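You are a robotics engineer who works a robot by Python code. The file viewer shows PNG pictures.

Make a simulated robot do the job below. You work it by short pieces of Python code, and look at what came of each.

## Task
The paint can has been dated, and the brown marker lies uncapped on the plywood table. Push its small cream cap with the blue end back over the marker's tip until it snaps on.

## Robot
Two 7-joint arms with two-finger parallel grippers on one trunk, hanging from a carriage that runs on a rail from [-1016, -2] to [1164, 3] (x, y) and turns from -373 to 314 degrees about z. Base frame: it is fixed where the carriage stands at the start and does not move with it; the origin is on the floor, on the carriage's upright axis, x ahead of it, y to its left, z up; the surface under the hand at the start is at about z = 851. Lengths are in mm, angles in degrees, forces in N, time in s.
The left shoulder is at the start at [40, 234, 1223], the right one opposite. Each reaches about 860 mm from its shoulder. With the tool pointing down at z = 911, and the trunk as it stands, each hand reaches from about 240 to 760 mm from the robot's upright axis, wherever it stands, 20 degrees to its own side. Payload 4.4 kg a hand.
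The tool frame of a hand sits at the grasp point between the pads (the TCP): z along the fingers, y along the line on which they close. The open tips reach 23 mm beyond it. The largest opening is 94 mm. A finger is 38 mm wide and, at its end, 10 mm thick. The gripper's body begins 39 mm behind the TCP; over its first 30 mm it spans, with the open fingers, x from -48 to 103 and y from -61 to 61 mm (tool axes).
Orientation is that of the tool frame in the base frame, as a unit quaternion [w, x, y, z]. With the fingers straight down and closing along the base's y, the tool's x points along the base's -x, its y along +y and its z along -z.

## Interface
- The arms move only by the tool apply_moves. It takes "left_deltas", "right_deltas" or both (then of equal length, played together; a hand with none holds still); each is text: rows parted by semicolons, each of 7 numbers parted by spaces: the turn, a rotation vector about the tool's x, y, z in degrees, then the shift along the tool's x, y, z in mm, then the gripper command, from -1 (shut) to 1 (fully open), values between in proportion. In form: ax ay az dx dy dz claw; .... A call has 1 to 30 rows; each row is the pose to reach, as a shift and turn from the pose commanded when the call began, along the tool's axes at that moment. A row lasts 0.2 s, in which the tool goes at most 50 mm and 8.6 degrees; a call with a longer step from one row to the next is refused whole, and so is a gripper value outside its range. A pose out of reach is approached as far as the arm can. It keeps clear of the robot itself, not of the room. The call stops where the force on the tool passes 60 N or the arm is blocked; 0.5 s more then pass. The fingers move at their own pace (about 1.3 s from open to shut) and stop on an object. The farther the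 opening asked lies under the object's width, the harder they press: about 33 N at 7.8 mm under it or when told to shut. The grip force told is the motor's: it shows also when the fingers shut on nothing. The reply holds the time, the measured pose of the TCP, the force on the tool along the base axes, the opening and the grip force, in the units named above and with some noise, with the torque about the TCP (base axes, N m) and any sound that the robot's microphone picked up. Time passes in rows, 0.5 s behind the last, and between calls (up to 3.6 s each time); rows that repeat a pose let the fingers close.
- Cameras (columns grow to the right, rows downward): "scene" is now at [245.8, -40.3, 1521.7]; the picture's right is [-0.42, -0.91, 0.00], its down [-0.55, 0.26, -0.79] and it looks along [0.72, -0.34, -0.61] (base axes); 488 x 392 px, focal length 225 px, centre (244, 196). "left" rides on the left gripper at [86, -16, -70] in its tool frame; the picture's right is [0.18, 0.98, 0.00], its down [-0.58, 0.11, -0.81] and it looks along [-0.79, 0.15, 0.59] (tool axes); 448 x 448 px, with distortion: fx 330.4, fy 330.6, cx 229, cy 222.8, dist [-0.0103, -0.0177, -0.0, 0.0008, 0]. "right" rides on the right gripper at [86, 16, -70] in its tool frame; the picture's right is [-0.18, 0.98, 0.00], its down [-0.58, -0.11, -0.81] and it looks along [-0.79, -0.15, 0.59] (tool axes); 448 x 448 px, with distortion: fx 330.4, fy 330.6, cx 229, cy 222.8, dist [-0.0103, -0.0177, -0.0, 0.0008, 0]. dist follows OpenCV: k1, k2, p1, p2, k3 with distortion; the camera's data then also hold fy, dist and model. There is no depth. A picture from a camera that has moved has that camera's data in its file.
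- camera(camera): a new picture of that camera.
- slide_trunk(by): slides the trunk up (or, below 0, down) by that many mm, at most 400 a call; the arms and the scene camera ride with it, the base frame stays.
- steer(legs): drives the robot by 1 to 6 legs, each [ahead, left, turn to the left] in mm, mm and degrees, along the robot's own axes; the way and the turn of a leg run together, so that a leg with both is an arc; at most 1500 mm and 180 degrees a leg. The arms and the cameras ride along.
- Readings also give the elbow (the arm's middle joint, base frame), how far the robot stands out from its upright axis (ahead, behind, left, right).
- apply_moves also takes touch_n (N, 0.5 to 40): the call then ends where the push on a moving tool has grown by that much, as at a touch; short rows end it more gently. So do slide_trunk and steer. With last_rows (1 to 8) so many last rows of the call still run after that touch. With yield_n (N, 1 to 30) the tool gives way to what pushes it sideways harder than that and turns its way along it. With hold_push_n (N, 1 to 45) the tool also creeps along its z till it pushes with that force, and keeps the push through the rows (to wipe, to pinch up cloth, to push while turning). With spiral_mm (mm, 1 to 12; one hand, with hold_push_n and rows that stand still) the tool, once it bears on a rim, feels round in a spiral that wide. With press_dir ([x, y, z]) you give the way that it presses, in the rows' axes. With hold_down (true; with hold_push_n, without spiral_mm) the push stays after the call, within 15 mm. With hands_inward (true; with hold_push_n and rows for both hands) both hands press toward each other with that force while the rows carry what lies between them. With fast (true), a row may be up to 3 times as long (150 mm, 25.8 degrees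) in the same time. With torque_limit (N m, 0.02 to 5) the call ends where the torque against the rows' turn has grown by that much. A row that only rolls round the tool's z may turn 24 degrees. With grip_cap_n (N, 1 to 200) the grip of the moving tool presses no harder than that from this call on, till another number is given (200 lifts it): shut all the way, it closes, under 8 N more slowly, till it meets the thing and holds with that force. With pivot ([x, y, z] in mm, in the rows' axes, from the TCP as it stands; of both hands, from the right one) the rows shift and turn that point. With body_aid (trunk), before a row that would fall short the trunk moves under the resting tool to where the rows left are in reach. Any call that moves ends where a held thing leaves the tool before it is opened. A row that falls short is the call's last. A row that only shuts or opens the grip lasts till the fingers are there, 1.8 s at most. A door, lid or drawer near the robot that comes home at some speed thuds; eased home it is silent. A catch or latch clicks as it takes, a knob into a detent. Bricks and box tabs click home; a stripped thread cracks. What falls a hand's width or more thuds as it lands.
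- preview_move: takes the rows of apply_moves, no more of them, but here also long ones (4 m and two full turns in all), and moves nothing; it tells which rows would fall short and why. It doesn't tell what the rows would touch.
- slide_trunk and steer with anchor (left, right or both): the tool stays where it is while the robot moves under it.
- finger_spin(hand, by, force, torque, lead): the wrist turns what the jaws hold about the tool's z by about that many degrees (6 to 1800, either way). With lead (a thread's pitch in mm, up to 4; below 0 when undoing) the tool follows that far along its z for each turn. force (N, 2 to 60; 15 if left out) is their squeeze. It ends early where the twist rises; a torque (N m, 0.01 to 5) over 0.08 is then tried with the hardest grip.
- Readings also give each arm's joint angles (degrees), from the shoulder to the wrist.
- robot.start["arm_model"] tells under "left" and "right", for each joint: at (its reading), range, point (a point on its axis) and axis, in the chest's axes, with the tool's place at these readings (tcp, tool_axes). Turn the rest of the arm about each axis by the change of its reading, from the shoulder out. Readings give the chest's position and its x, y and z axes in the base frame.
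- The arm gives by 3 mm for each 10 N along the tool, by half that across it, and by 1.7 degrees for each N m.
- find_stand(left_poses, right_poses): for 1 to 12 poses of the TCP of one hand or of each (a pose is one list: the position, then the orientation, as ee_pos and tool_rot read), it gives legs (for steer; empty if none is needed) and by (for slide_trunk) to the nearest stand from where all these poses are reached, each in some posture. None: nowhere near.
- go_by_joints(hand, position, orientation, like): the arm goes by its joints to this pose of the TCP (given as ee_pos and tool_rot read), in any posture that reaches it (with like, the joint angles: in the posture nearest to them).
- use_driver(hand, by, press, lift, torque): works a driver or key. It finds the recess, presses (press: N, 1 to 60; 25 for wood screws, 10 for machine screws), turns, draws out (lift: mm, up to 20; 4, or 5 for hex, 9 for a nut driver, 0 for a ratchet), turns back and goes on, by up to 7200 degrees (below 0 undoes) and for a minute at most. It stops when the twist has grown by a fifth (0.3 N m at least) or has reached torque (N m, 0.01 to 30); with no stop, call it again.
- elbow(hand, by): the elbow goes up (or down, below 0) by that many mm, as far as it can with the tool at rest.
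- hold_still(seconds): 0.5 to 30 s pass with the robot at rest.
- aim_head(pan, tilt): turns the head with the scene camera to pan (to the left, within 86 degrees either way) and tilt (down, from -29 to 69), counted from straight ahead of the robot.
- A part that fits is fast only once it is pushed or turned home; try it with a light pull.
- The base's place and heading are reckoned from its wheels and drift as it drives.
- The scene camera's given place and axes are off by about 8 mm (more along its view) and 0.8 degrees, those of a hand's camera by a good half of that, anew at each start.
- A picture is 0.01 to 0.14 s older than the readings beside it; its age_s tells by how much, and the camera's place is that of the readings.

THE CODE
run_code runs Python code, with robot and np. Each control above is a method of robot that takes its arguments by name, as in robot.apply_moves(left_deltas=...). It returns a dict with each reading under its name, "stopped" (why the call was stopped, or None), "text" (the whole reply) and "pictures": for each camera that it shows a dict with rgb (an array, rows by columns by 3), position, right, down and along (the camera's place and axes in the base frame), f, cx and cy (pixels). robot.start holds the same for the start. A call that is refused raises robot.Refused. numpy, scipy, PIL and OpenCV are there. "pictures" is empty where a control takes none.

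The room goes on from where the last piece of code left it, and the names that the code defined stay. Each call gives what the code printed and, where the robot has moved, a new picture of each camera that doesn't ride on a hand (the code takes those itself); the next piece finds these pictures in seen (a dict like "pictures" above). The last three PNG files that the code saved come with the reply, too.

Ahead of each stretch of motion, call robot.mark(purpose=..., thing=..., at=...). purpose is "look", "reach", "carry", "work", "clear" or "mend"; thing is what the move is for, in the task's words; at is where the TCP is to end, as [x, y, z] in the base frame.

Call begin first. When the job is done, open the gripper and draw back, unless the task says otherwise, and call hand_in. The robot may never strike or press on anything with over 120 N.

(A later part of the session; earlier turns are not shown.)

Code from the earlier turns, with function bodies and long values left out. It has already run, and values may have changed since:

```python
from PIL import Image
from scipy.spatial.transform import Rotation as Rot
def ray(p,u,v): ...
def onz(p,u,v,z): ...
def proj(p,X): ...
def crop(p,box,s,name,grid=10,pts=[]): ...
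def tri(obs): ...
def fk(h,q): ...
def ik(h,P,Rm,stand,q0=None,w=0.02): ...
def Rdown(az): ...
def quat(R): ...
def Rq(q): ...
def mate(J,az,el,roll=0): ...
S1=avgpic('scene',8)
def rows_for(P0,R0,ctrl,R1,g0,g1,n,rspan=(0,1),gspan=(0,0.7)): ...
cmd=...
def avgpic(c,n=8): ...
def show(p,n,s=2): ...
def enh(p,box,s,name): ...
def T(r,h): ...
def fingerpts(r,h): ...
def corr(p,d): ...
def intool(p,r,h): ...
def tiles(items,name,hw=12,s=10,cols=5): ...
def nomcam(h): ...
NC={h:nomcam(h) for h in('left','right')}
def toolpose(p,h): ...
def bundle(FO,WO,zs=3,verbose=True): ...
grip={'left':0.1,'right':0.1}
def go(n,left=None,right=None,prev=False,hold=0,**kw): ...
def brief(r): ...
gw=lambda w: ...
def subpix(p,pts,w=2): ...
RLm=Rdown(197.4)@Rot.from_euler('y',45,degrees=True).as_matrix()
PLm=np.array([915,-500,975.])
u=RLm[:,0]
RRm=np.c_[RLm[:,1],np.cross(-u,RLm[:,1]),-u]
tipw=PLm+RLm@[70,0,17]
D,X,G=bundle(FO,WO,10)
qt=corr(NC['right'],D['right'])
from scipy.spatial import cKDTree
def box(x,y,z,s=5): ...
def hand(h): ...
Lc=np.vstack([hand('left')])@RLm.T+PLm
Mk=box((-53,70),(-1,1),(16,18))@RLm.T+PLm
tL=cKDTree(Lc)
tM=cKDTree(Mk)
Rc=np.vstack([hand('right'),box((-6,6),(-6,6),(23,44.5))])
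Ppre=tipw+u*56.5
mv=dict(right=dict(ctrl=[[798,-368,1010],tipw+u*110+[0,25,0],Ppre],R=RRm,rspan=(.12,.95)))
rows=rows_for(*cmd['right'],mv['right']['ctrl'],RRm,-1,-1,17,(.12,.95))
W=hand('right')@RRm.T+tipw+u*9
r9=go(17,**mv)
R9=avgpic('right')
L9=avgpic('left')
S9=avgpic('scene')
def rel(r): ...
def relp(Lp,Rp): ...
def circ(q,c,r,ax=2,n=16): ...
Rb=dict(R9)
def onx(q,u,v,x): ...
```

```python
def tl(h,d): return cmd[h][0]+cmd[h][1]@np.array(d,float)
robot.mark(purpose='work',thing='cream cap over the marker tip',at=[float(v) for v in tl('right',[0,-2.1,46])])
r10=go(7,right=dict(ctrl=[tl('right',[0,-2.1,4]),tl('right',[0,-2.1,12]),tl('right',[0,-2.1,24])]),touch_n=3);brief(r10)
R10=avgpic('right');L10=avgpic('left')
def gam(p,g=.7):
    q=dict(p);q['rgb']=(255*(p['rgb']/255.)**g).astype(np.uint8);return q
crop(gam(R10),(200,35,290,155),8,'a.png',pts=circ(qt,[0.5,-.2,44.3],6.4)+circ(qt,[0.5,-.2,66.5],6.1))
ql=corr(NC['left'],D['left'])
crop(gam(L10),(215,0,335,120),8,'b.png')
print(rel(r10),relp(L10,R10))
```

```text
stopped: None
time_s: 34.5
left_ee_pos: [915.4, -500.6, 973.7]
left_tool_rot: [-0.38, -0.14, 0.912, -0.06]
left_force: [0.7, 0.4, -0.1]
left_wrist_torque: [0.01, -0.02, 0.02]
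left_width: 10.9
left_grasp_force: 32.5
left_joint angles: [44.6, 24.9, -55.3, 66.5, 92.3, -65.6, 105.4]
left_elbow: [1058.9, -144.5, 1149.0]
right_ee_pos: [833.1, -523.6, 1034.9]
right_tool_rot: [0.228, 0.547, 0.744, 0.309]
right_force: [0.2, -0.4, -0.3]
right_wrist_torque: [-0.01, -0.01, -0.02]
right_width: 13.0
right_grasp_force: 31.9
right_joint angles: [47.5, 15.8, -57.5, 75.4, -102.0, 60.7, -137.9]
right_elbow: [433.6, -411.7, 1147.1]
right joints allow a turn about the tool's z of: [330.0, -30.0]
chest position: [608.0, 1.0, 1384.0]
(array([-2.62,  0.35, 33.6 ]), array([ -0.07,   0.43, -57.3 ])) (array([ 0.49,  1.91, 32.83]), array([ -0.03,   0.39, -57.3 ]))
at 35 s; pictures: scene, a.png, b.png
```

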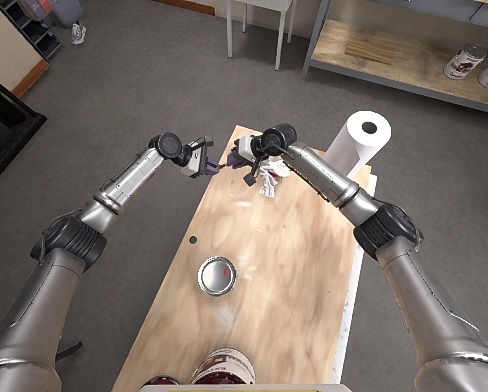

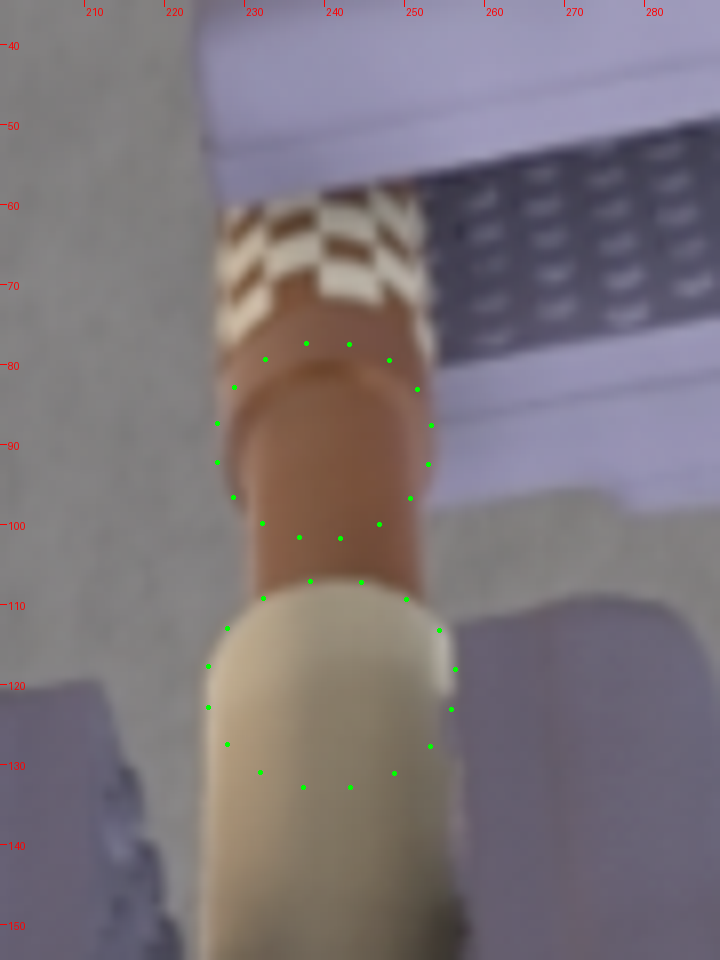

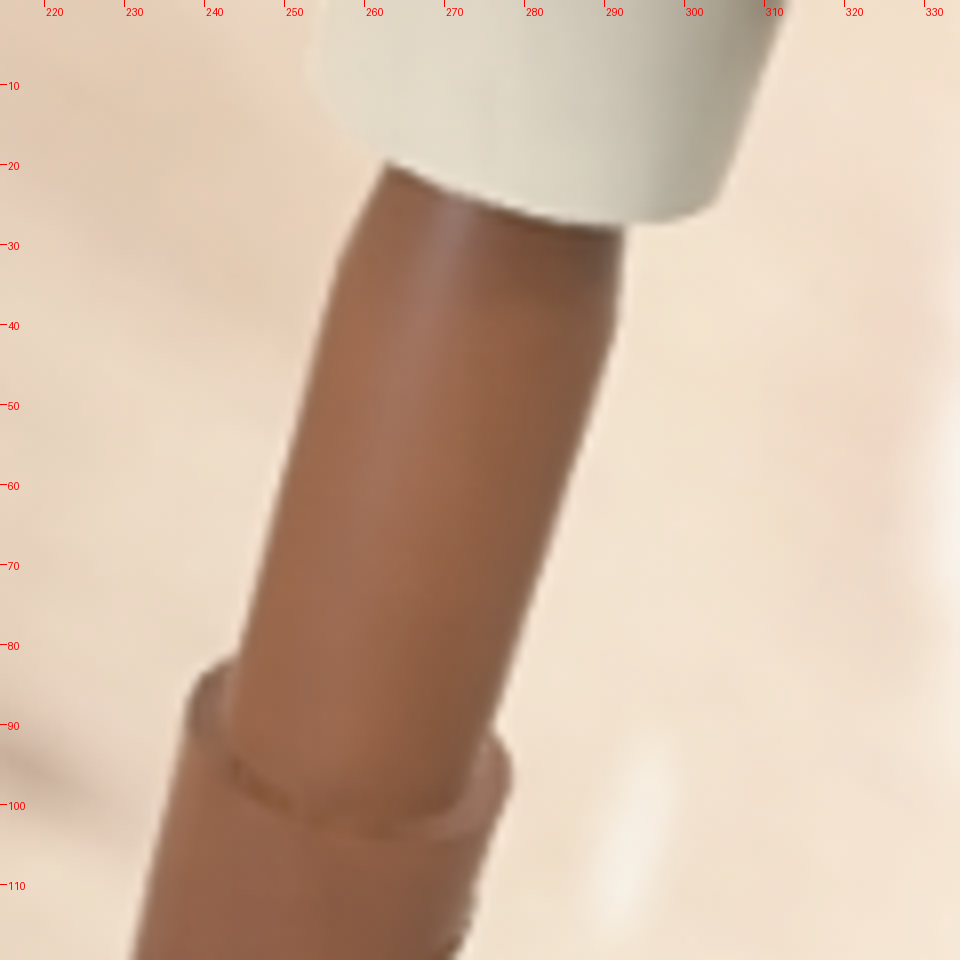

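```python
zs=[2,5,8.5,12,15,17.5,19.5,21,22.5,24,25.5,27,28.5,30,31]
r11=robot.apply_moves(right_deltas=';'.join('0 0 0 0.3 0.25 %.2f -1'%z for z in zs),touch_n=24);brief(r11)
R11=avgpic('right');L11=avgpic('left')
crop(gam(R11),(180,35,310,235),5,'a.png',pts=circ(qt,[0.5,-.2,44.3],6.4)+circ(qt,[0.5,0,-4.5],4))
crop(gam(L11),(175,0,375,200),5,'b.png',pts=[(258.3,93),(259,131.8)])
print(rel(r11),relp(L11,R11))
```

```text
stopped: None
time_s: 38.0
left_ee_pos: [918.4, -499.1, 972.1]
left_tool_rot: [-0.374, -0.143, 0.914, -0.056]
left_force: [8.7, 1.4, -8.5]
left_wrist_torque: [0.14, -0.13, 0.12]
left_width: 10.9
left_grasp_force: 32.8
left_joint angles: [44.8, 24.8, -55.5, 65.8, 92.0, -65.9, 105.5]
left_elbow: [1059.3, -149.5, 1148.5]
right_ee_pos: [852.1, -522.6, 1016.5]
right_tool_rot: [0.229, 0.547, 0.743, 0.31]
right_force: [-8.7, -0.6, 8.4]
right_wrist_torque: [0.0, -0.01, 0.0]
right_width: 12.7
right_grasp_force: 31.0
right_joint angles: [47.2, 12.8, -58.4, 71.0, -102.5, 58.7, -139.7]
right_elbow: [453.5, -405.3, 1143.8]
right joints allow a turn about the tool's z of: [330.0, -30.0]
chest position: [608.0, 0.9, 1384.0]
heard: snap
(array([ 2.16,  0.59, 11.26]), array([ -0.53,  -0.19, -57.3 ])) (array([-1.78,  2.27, 11.1 ]), array([ -0.71,  -0.4 , -57.29]))
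at 38 s; pictures: scene, a.png, b.png
```

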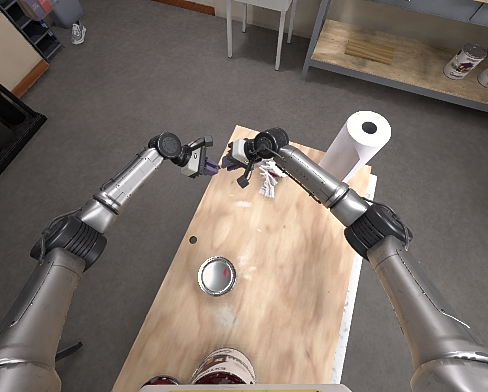

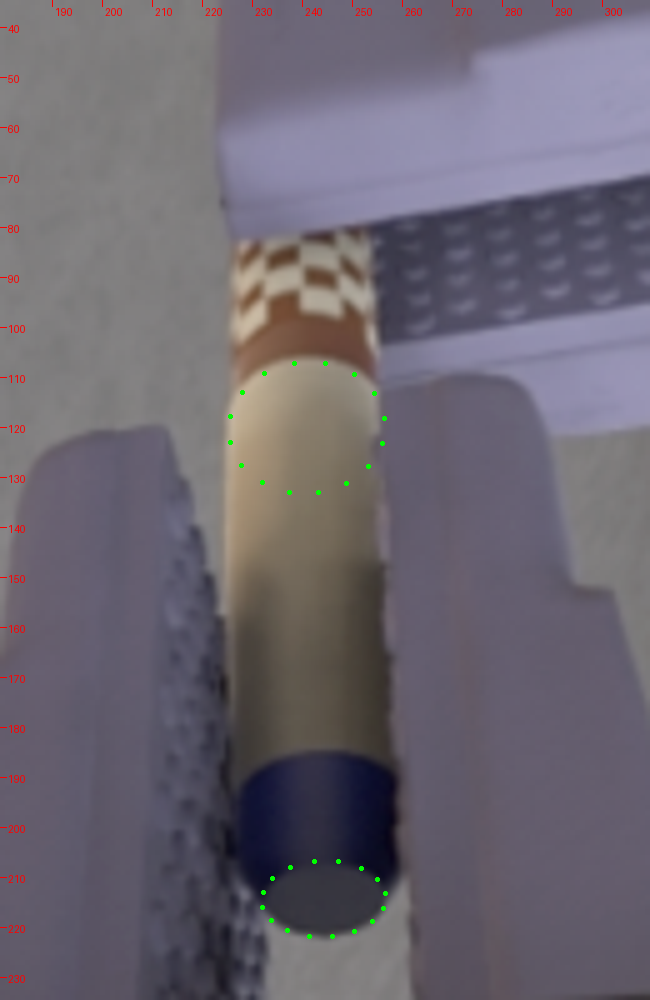

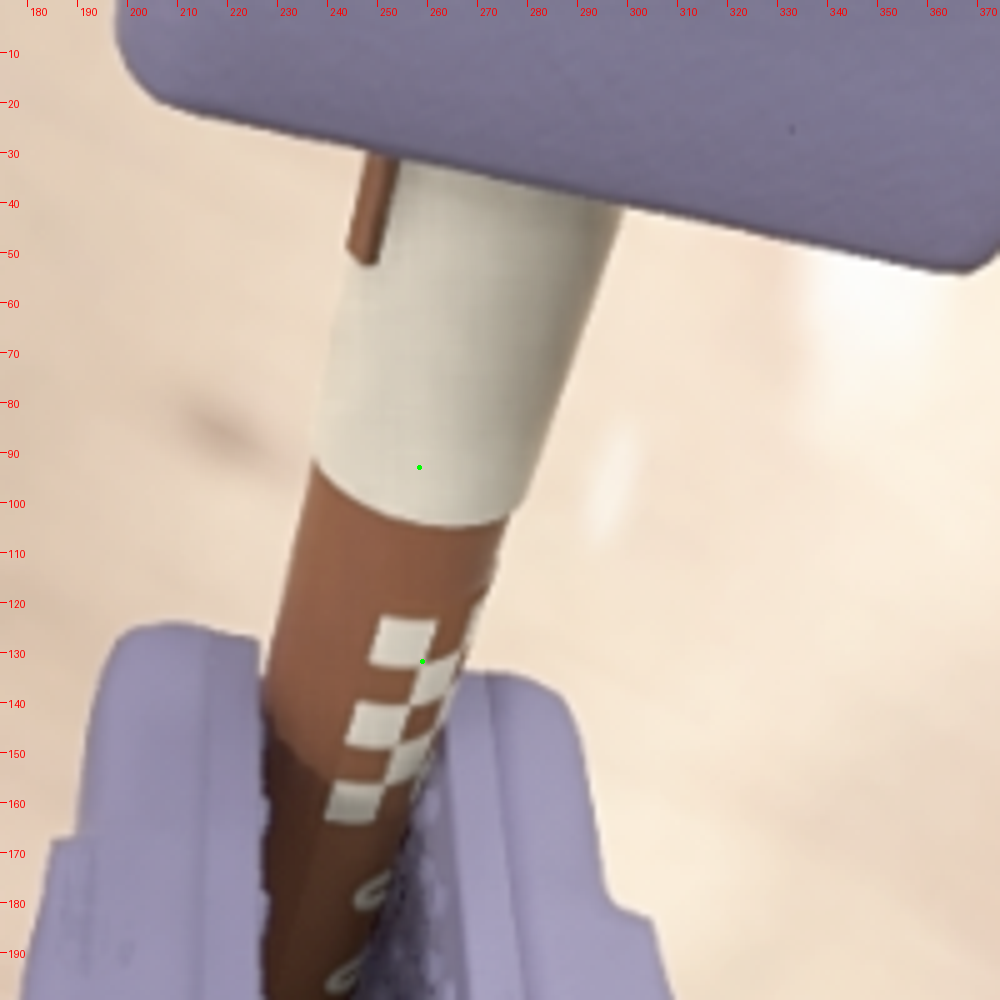

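```python
cmd['right'][0]=tl('right',[0.3,0.25,31])
robot.mark(purpose='work',thing='light pull on the cream cap',at=[float(v) for v in tl('right',[0,0,-10.8])])
r12=go(6,right=dict(ctrl=[tl('right',[0,0,-10.8])]),hold=2);brief(r12)
R12=avgpic('right');L12=avgpic('left')
print(cmd['right'][1].T@np.array(r12['right_mean force']),cmd['right'][1].T@np.array(r12['left_mean force']))
crop(gam(R12),(180,35,310,235),5,'a.png',pts=circ(qt,[0.5,-.2,44.3],6.4)+circ(qt,[0.5,0,-4.5],4))
crop(gam(L12),(175,0,375,200),5,'b.png',pts=[(258.3,93),(259,131.8)])
print(rel(r12),relp(L12,R12))
```

```text
stopped: None
time_s: 39.7
left_ee_pos: [914.9, -502.2, 974.7]
left_tool_rot: [-0.379, -0.14, 0.913, -0.057]
left_force: [-0.6, 1.2, -1.0]
left_mean force: [-0.68, 0.3, -1.1]
left_wrist_torque: [0.02, -0.09, 0.05]
left_width: 10.9
left_grasp_force: 32.9
left_joint angles: [44.9, 24.6, -55.4, 66.2, 92.2, -65.8, 105.6]
left_elbow: [1058.8, -147.2, 1150.3]
right_ee_pos: [847.3, -522.6, 1021.3]
right_tool_rot: [0.229, 0.549, 0.743, 0.307]
right_force: [0.7, 0.2, 1.6]
right_mean force: [-0.15, -0.92, 1.47]
right_wrist_torque: [-0.06, -0.03, -0.11]
right_width: 12.7
right_grasp_force: 30.5
right_joint angles: [47.3, 13.6, -58.3, 72.1, -102.5, 59.0, -139.1]
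right_elbow: [447.7, -408.1, 1141.6]
right joints allow a turn about the tool's z of: [330.0, -30.0]
chest position: [608.0, 1.0, 1384.0]
[-0.83  0.74 -1.34] [ 0.49 -1.17  0.38]
(array([-0.72,  0.06, 12.86]), array([ -0.48,   0.11, -57.3 ])) (array([-1.15,  1.44, 11.77]), array([ -0.48,   0.15, -57.3 ]))
at 40 s; pictures: scene, a.png, b.png
```

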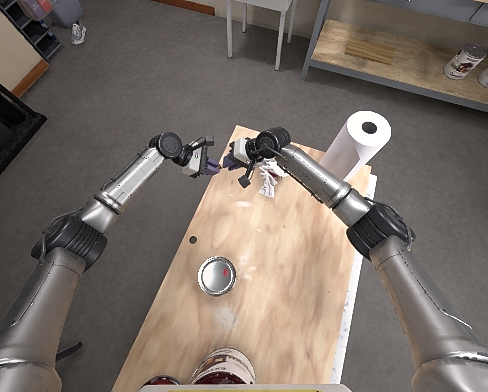

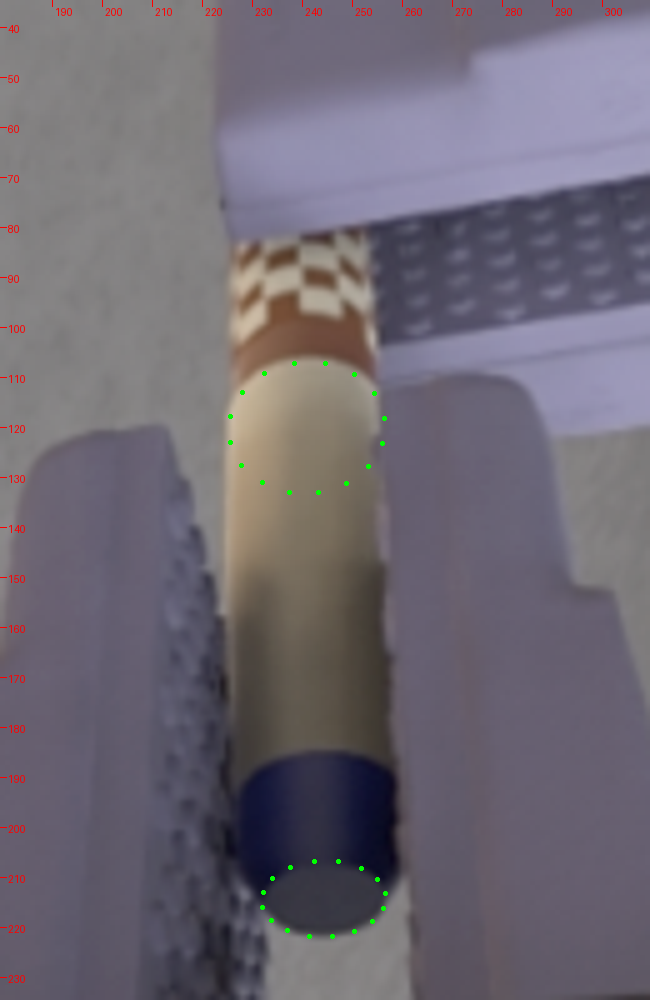

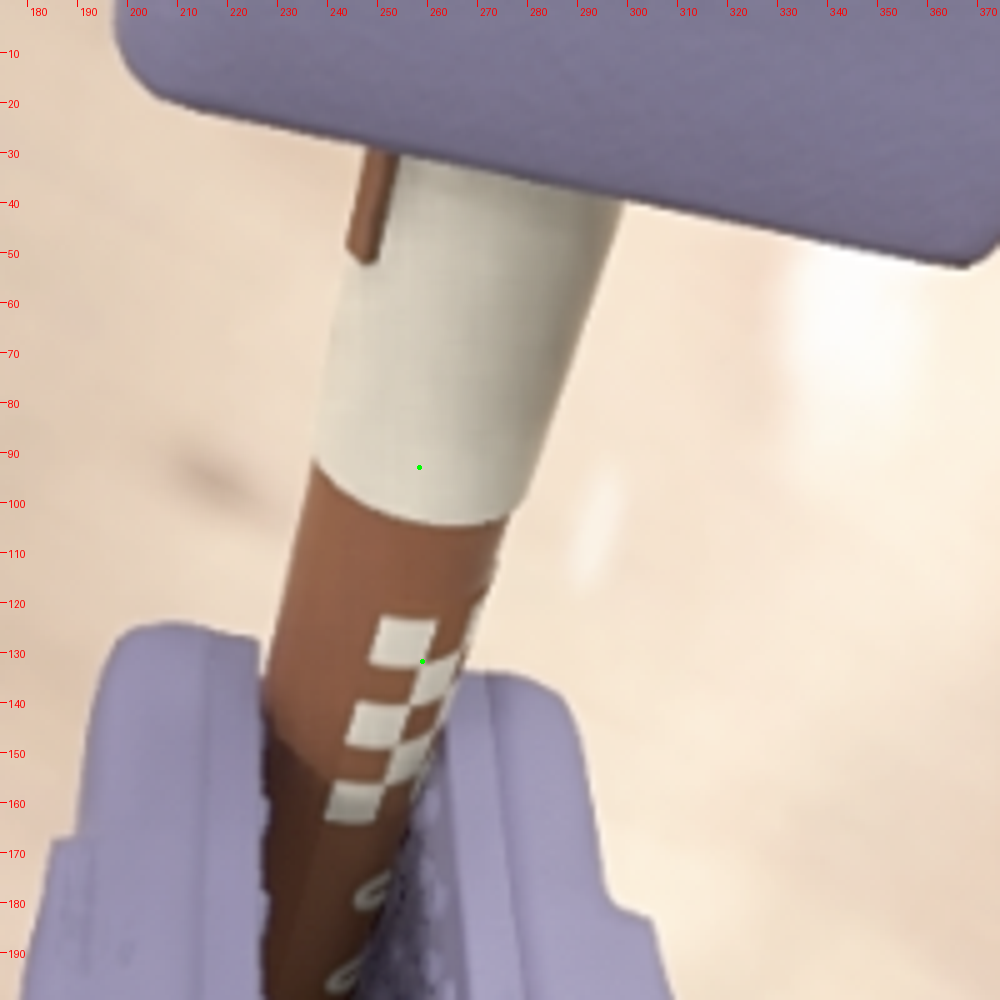

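```python
r13=go(4,right=dict(ctrl=[tl('right',[0,0,-3.5])]),hold=2);brief(r13)
R13=avgpic('right');L13=avgpic('left')
print(cmd['right'][1].T@np.array(r13['right_mean force']),cmd['right'][1].T@np.array(r13['left_mean force']))
crop(gam(R13),(180,35,310,235),5,'a.png',pts=circ(qt,[0.5,-.2,44.3],6.4)+circ(qt,[0.5,0,-4.5],4))
crop(gam(L13),(175,0,375,200),5,'b.png',pts=[(258.3,93),(259,131.8)])
print(rel(r13),relp(L13,R13))
```

```text
stopped: None
time_s: 41.0
left_ee_pos: [911.8, -500.8, 976.1]
left_tool_rot: [-0.38, -0.139, 0.913, -0.057]
left_force: [-4.6, 0.5, 2.7]
left_mean force: [-5.14, 0.58, 2.79]
left_wrist_torque: [0.05, -0.02, 0.05]
left_width: 10.9
left_grasp_force: 33.3
left_joint angles: [44.9, 24.7, -55.4, 66.5, 92.3, -65.9, 105.6]
left_elbow: [1058.8, -147.2, 1150.3]
right_ee_pos: [845.5, -520.9, 1021.6]
right_tool_rot: [0.229, 0.55, 0.743, 0.307]
right_force: [5.3, -0.6, -4.4]
right_mean force: [4.59, -0.86, -3.34]
right_wrist_torque: [-0.14, 0.0, -0.19]
right_width: 12.6
right_grasp_force: 31.0
right_joint angles: [47.3, 13.9, -58.4, 72.7, -102.6, 59.1, -138.6]
right_elbow: [443.5, -408.4, 1142.5]
right joints allow a turn about the tool's z of: [330.0, -30.0]
chest position: [608.0, 1.0, 1384.0]
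[-2.19  0.55  5.28] [ 2.09 -1.37 -5.32]
(array([-0.49,  0.04, 11.11]), array([ -0.42,   0.19, -57.3 ])) (array([-0.19,  1.29, 10.51]), array([ -0.31,   0.18, -57.3 ]))
at 41 s; pictures: scene, a.png, b.png
```

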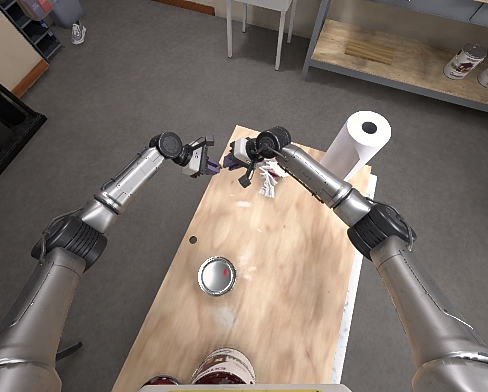

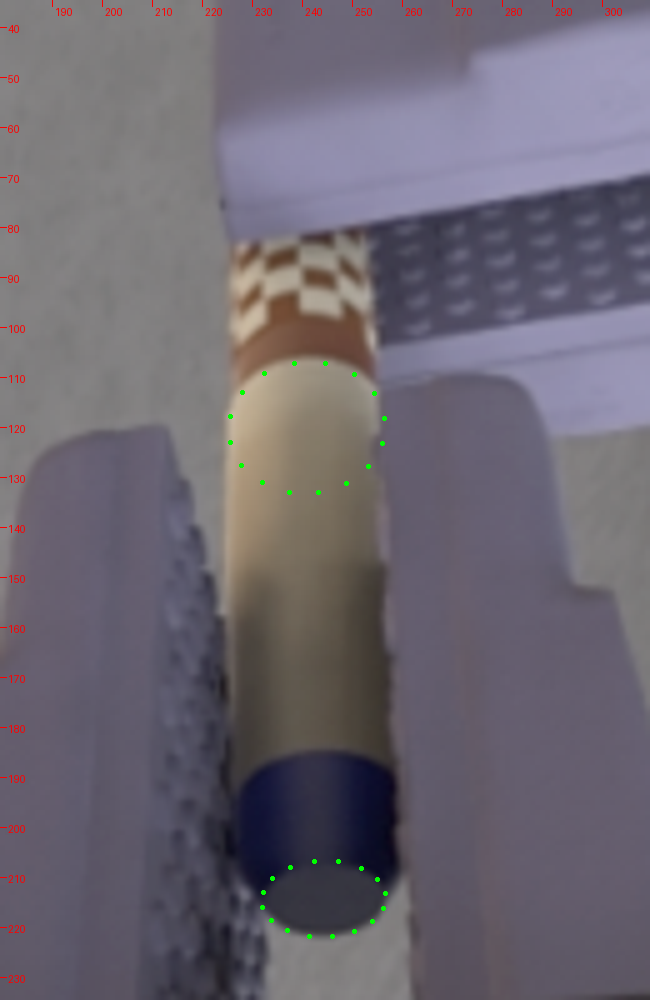

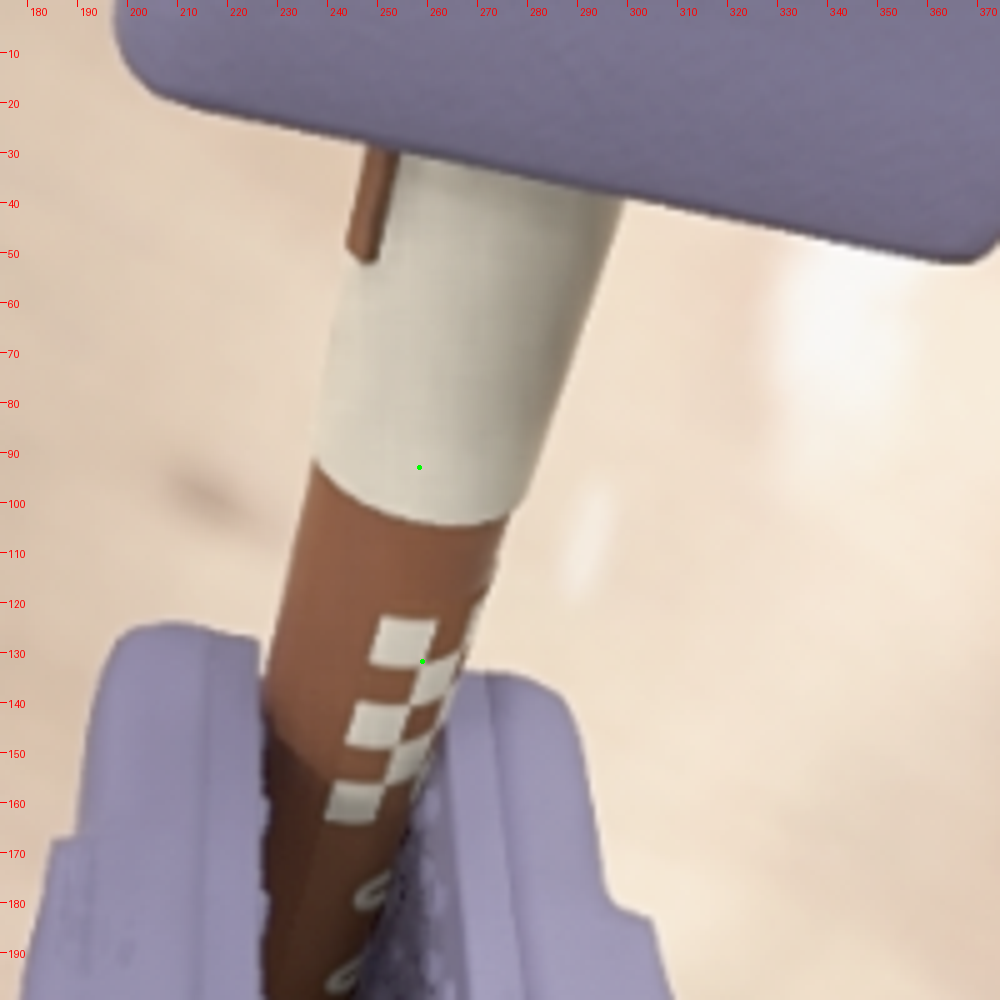

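```python
robot.mark(purpose='clear',thing='cream cap with the blue end',at=[680,-410,1110])
r14=go(4,right=dict(ctrl=[tl('right',[0,0,2.5])],g=gw(55),gspan=(0,.5)));print(r14['stopped'],r14['right_width'],r14['right_force'],r14['left_force'],r14.get('heard'))
if r14['right_width']>35:
    mv=dict(right=dict(ctrl=[tl('right',[0,0,-70]),tl('right',[0,0,-130]),[680,-410,1110]],g=1))
    print(go(11,prev=True,**mv)['text'])
    r15=go(11,**mv);brief(r15)
L15=avgpic('left');show(L15,'left')
```

```text
None 54.4 [0.1, -0.4, -0.2] [0.6, 0.1, -0.2] None
every row is in reach
stopped: None
time_s: 46.4
left_ee_pos: [914.7, -500.9, 974.4]
left_tool_rot: [-0.379, -0.139, 0.913, -0.058]
left_force: [-0.1, 0.0, -1.1]
left_wrist_torque: [-0.01, -0.02, -0.02]
left_width: 10.9
left_grasp_force: 33.1
left_joint angles: [44.8, 24.7, -55.4, 66.1, 92.3, -65.9, 105.3]
left_elbow: [1058.5, -146.8, 1147.2]
right_ee_pos: [679.8, -410.3, 1110.5]
right_tool_rot: [0.226, 0.547, 0.745, 0.308]
right_force: [0.2, 0.4, -0.3]
right_wrist_torque: [0.02, 0.01, 0.0]
right_width: 94.1
right_grasp_force: 0.0
right_joint angles: [37.2, 42.1, -53.6, 121.7, -105.4, 63.3, -115.9]
right_elbow: [253.5, -383.5, 1162.0]
right joints allow a turn about the tool's z of: [310.0, -60.0]
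chest position: [607.7, 1.4, 1384.9]
at 46 s; pictures: scene, left.png
```

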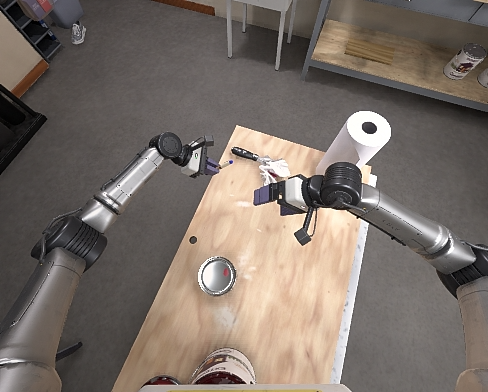

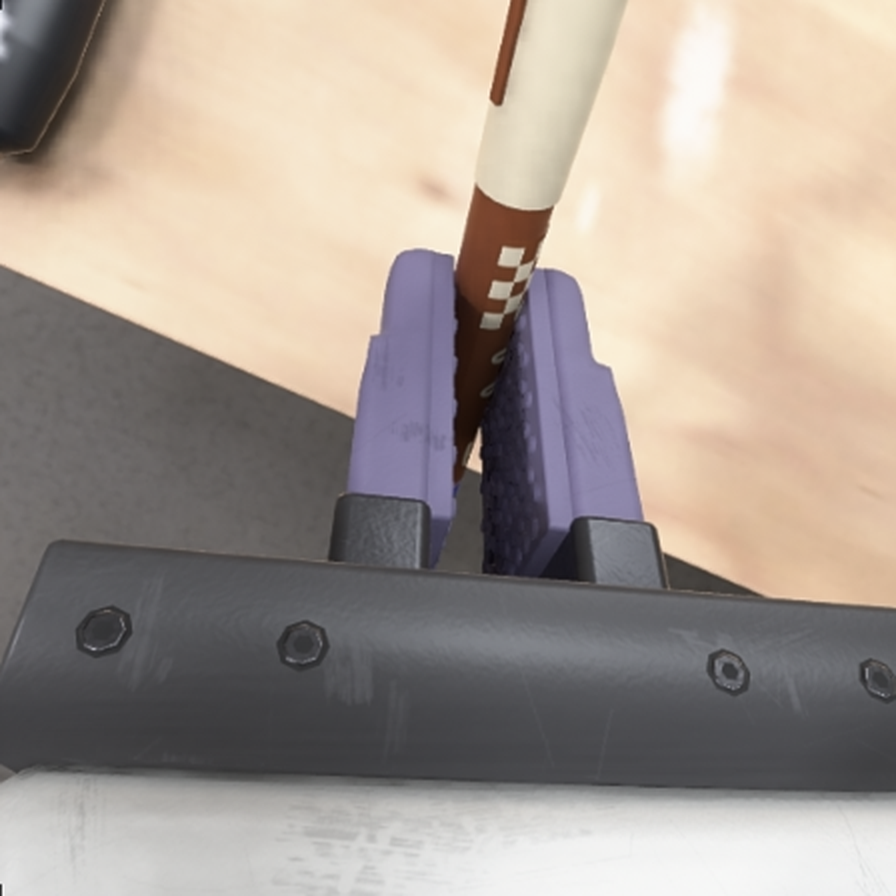

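```python
Pp=np.array([844,-474,883.])
mv=dict(left=dict(ctrl=[[895,-492,968],Pp+[0,0,55],Pp+[0,0,6]],R=Rdown(197.4),rspan=(0,.75)))
print(go(14,prev=True,**mv)['text'])
robot.mark(purpose='carry',thing='capped brown marker',at=[float(v) for v in Pp])
r16=go(14,**mv);print(r16['stopped'],r16['left_ee_pos'],r16['left_tool_rot'],r16['left_force'])
if not r16['stopped']:
    dz=r16['left_ee_pos'][2]-883.3
    r17=go(4,left=dict(ctrl=[cmd['left'][0]-[0,0,dz]]),touch_n=3,hold=1);brief(r17)
L17=avgpic('left');show(L17,'left');R17=avgpic('right');show(R17,'right')
```

```text
every row is in reach
None [843.8, -475.3, 889.7] [-0.003, -0.153, 0.988, 0.0] [0.1, 0.3, -0.4]
stopped: None
time_s: 51.0
left_ee_pos: [842.7, -474.4, 884.8]
left_tool_rot: [-0.003, -0.153, 0.988, 0.0]
left_force: [-0.2, -0.3, 0.1]
left_wrist_torque: [-0.01, 0.01, -0.04]
left_width: 10.9
left_grasp_force: 32.7
left_joint angles: [49.9, 12.6, -79.8, 65.6, 53.9, -74.5, 140.8]
left_elbow: [993.0, -200.3, 1146.3]
right_ee_pos: [678.7, -409.8, 1111.8]
right_tool_rot: [0.226, 0.547, 0.745, 0.307]
right_force: [-0.7, -0.4, 0.2]
right_wrist_torque: [0.03, 0.04, 0.01]
right_width: 94.1
right_grasp_force: 0.1
right_joint angles: [37.3, 42.1, -53.6, 121.7, -105.3, 63.4, -115.9]
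right_elbow: [253.5, -383.5, 1162.0]
left joints allow a turn about the tool's z of: [320.0, -60.0]
chest position: [607.6, 1.3, 1385.0]
at 51 s; pictures: scene, left.png, right.png
```

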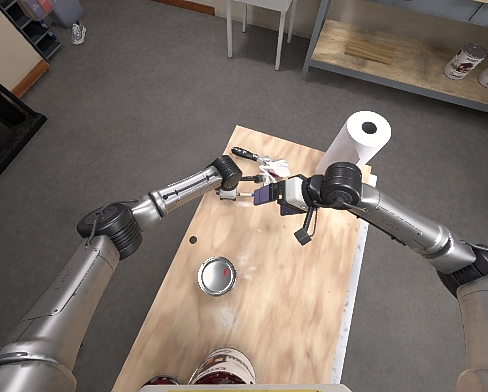

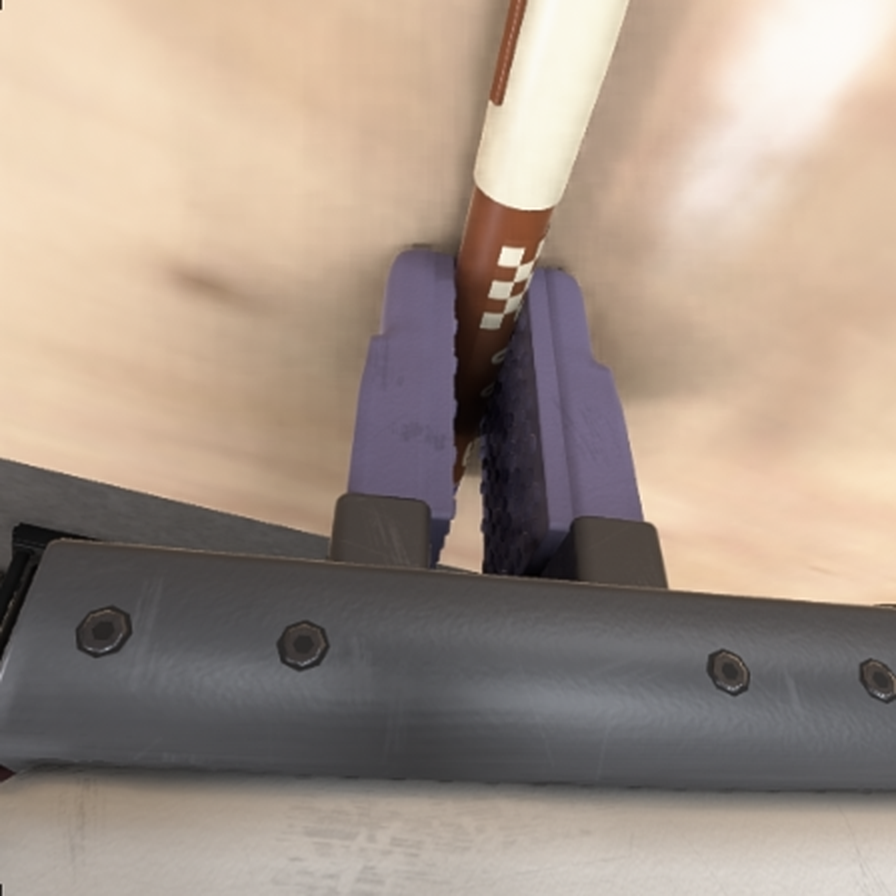

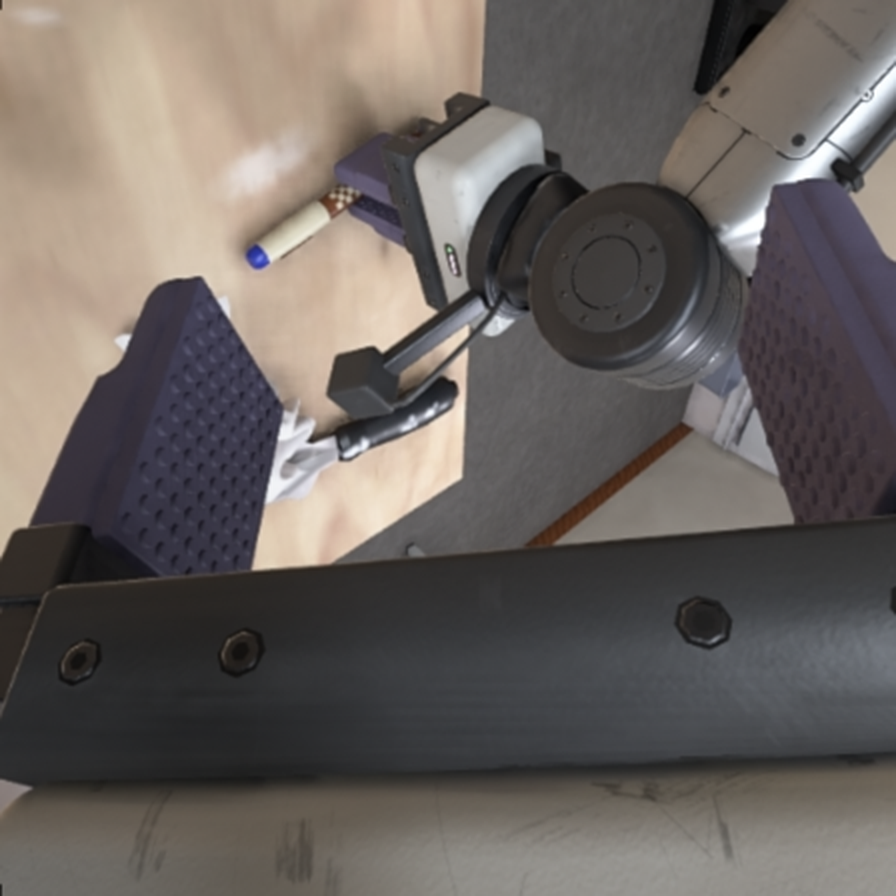

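```python
robot.mark(purpose='clear',thing='capped brown marker',at=[870,-455,1050])
r18=robot.apply_moves(left_deltas='0 0 0 0 0 0.7 -1;0 0 0 0 0 1.2 -0.9;0 0 0 0 0 1.2 -0.68;0 0 0 0 0 1.2 -0.5;0 0 0 0 0 0.6 -0.2;0 0 0 0 0 0 0.15');grip['left']=.15;brief(r18)
L18=avgpic('left');show(L18,'left')
```

```text
stopped: None
time_s: 54.2
left_ee_pos: [843.4, -475.6, 883.8]
left_tool_rot: [-0.002, -0.151, 0.989, 0.0]
left_force: [0.2, 0.4, 0.6]
left_wrist_torque: [-0.01, -0.03, 0.04]
left_width: 53.9
left_grasp_force: 0.1
left_joint angles: [50.0, 12.6, -79.8, 65.4, 53.8, -74.7, 140.6]
left_elbow: [992.3, -203.8, 1150.0]
right_ee_pos: [678.8, -409.7, 1111.8]
right_tool_rot: [0.226, 0.547, 0.745, 0.307]
right_force: [0.3, -0.3, 0.1]
right_wrist_torque: [0.0, 0.02, 0.01]
right_width: 94.1
right_grasp_force: 0.0
right_joint angles: [37.3, 42.1, -53.6, 121.7, -105.3, 63.4, -115.9]
right_elbow: [253.5, -383.5, 1162.0]
left joints allow a turn about the tool's z of: [320.0, -60.0]
chest position: [607.7, 1.4, 1385.0]
at 54 s; pictures: scene, left.png
```

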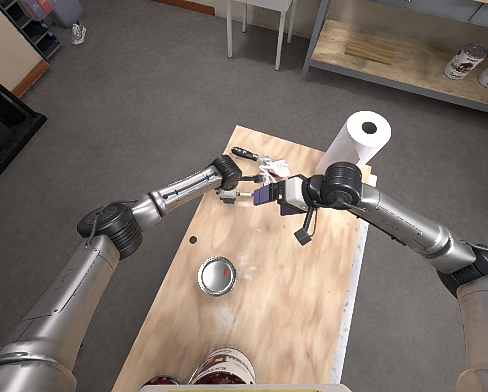

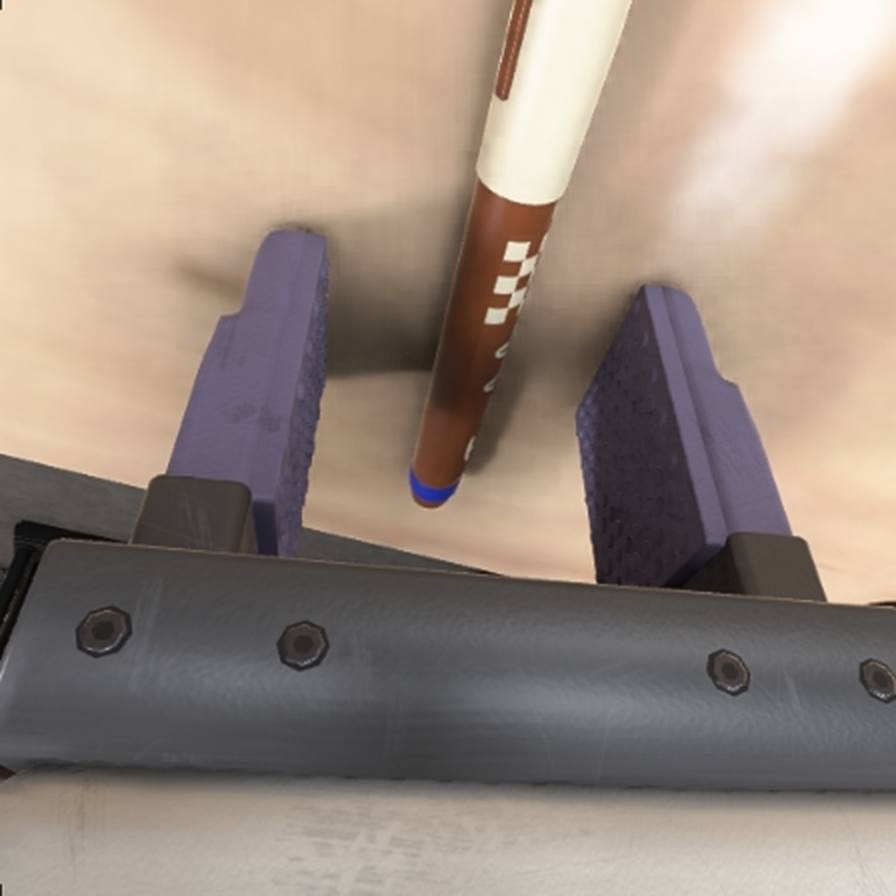

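```python
robot.mark(purpose='clear',thing='capped brown marker',at=[885,-475,1065])
r19=go(9,left=dict(ctrl=[cmd['left'][0]+[0,0,100],[885,-475,1065]],g=1,gspan=(.2,.9)));brief(r19)
S19=avgpic('scene');R19=avgpic('right');show(R19,'right')
crop(R19,(105,50,235,150),8,'a.png')
im=Image.fromarray(np.hstack([S1['rgb'][100:392,130:400],S19['rgb'][100:392,130:400]]));im.resize((im.width*2,im.height*2),Image.LANCZOS).save('b.png')
```

```text
stopped: None
time_s: 56.3
left_ee_pos: [884.7, -476.2, 1067.0]
left_tool_rot: [-0.002, -0.15, 0.989, -0.003]
left_force: [-0.5, -0.4, 0.5]
left_wrist_torque: [0.03, 0.01, -0.03]
left_width: 93.4
left_grasp_force: 0.1
left_joint angles: [61.8, 23.6, -73.3, 88.3, 64.1, -93.1, 146.4]
left_elbow: [1070.4, -205.4, 1221.1]
right_ee_pos: [678.7, -409.8, 1111.7]
right_tool_rot: [0.226, 0.547, 0.745, 0.307]
right_force: [0.5, -0.5, 0.3]
right_wrist_torque: [-0.01, 0.02, 0.02]
right_width: 94.1
right_grasp_force: 0.1
right_joint angles: [37.4, 42.1, -53.6, 121.8, -105.2, 63.5, -115.7]
right_elbow: [256.9, -385.6, 1160.9]
left joints allow a turn about the tool's z of: [320.0, -40.0]
chest position: [607.4, 0.4, 1383.9]
at 56 s; pictures: scene, right.png, a.png, b.png
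```

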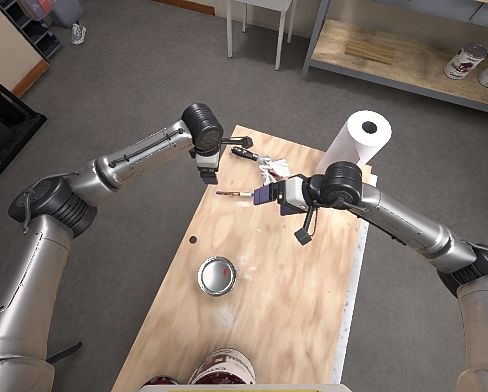

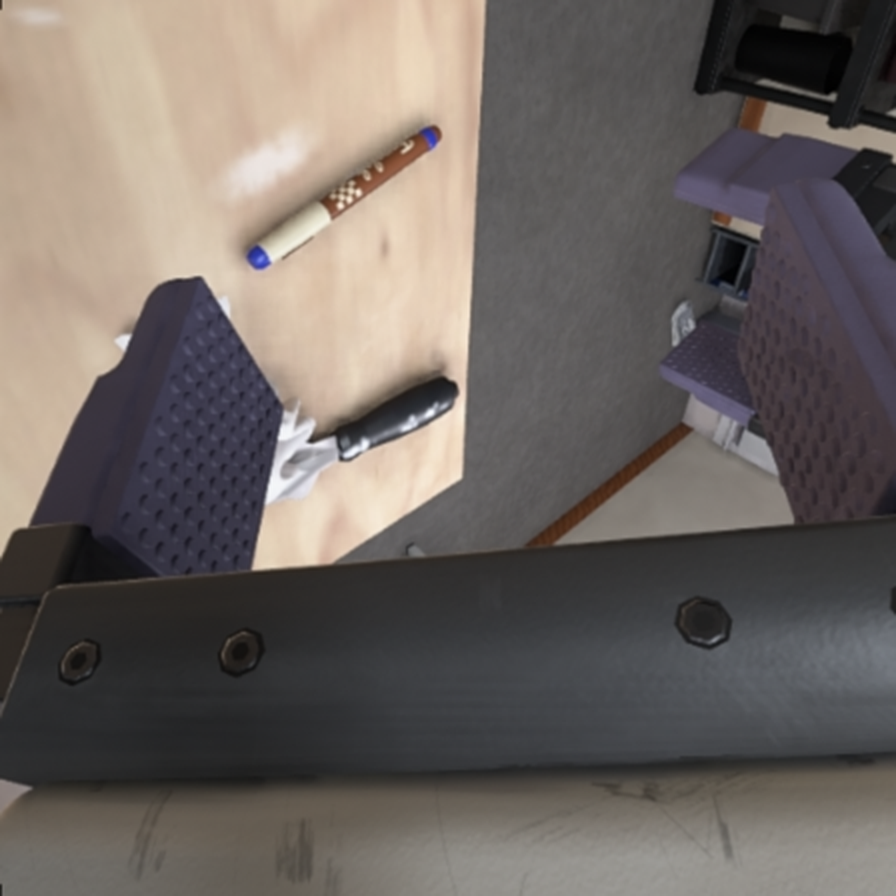

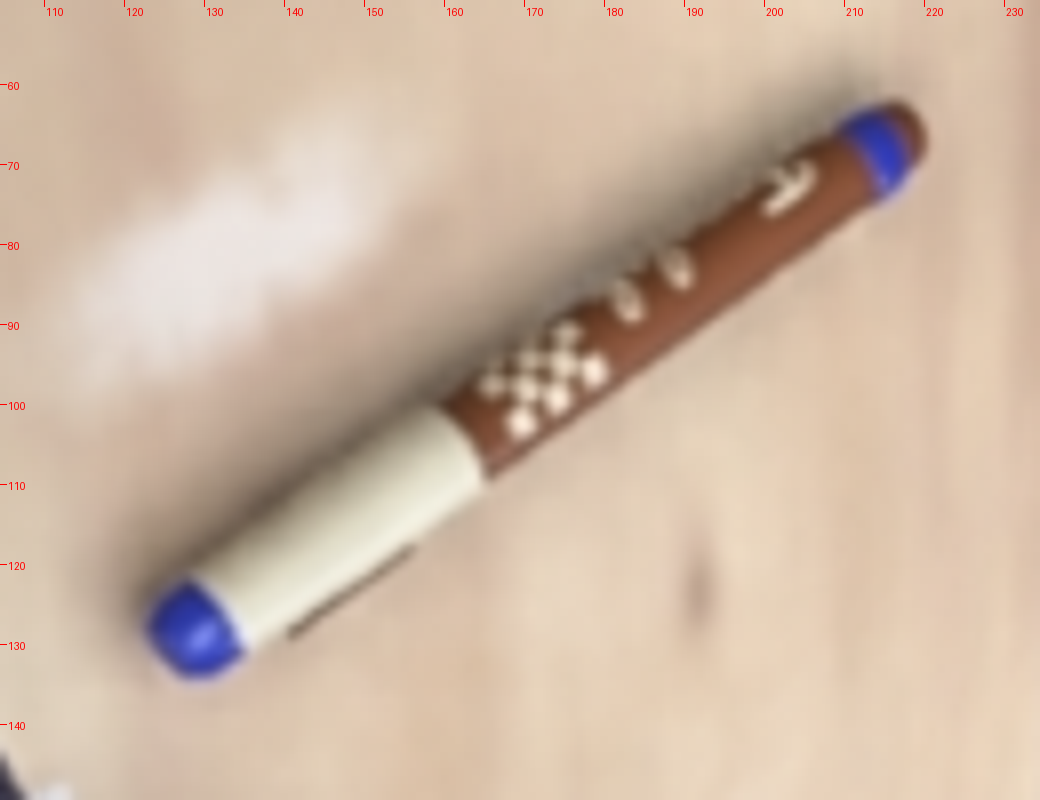

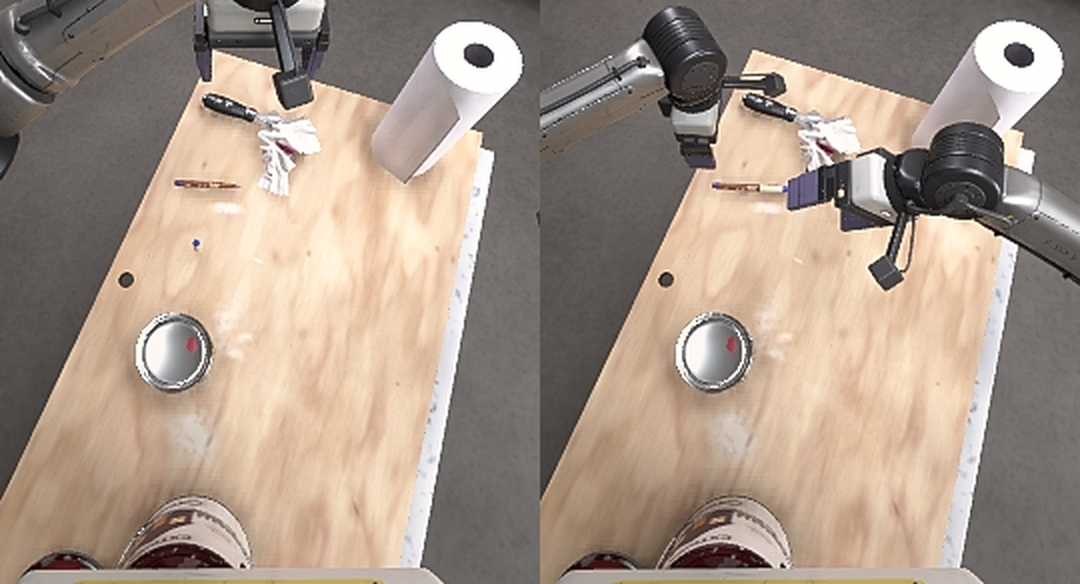

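Request:
hand_in()

```text
Handed in.
```

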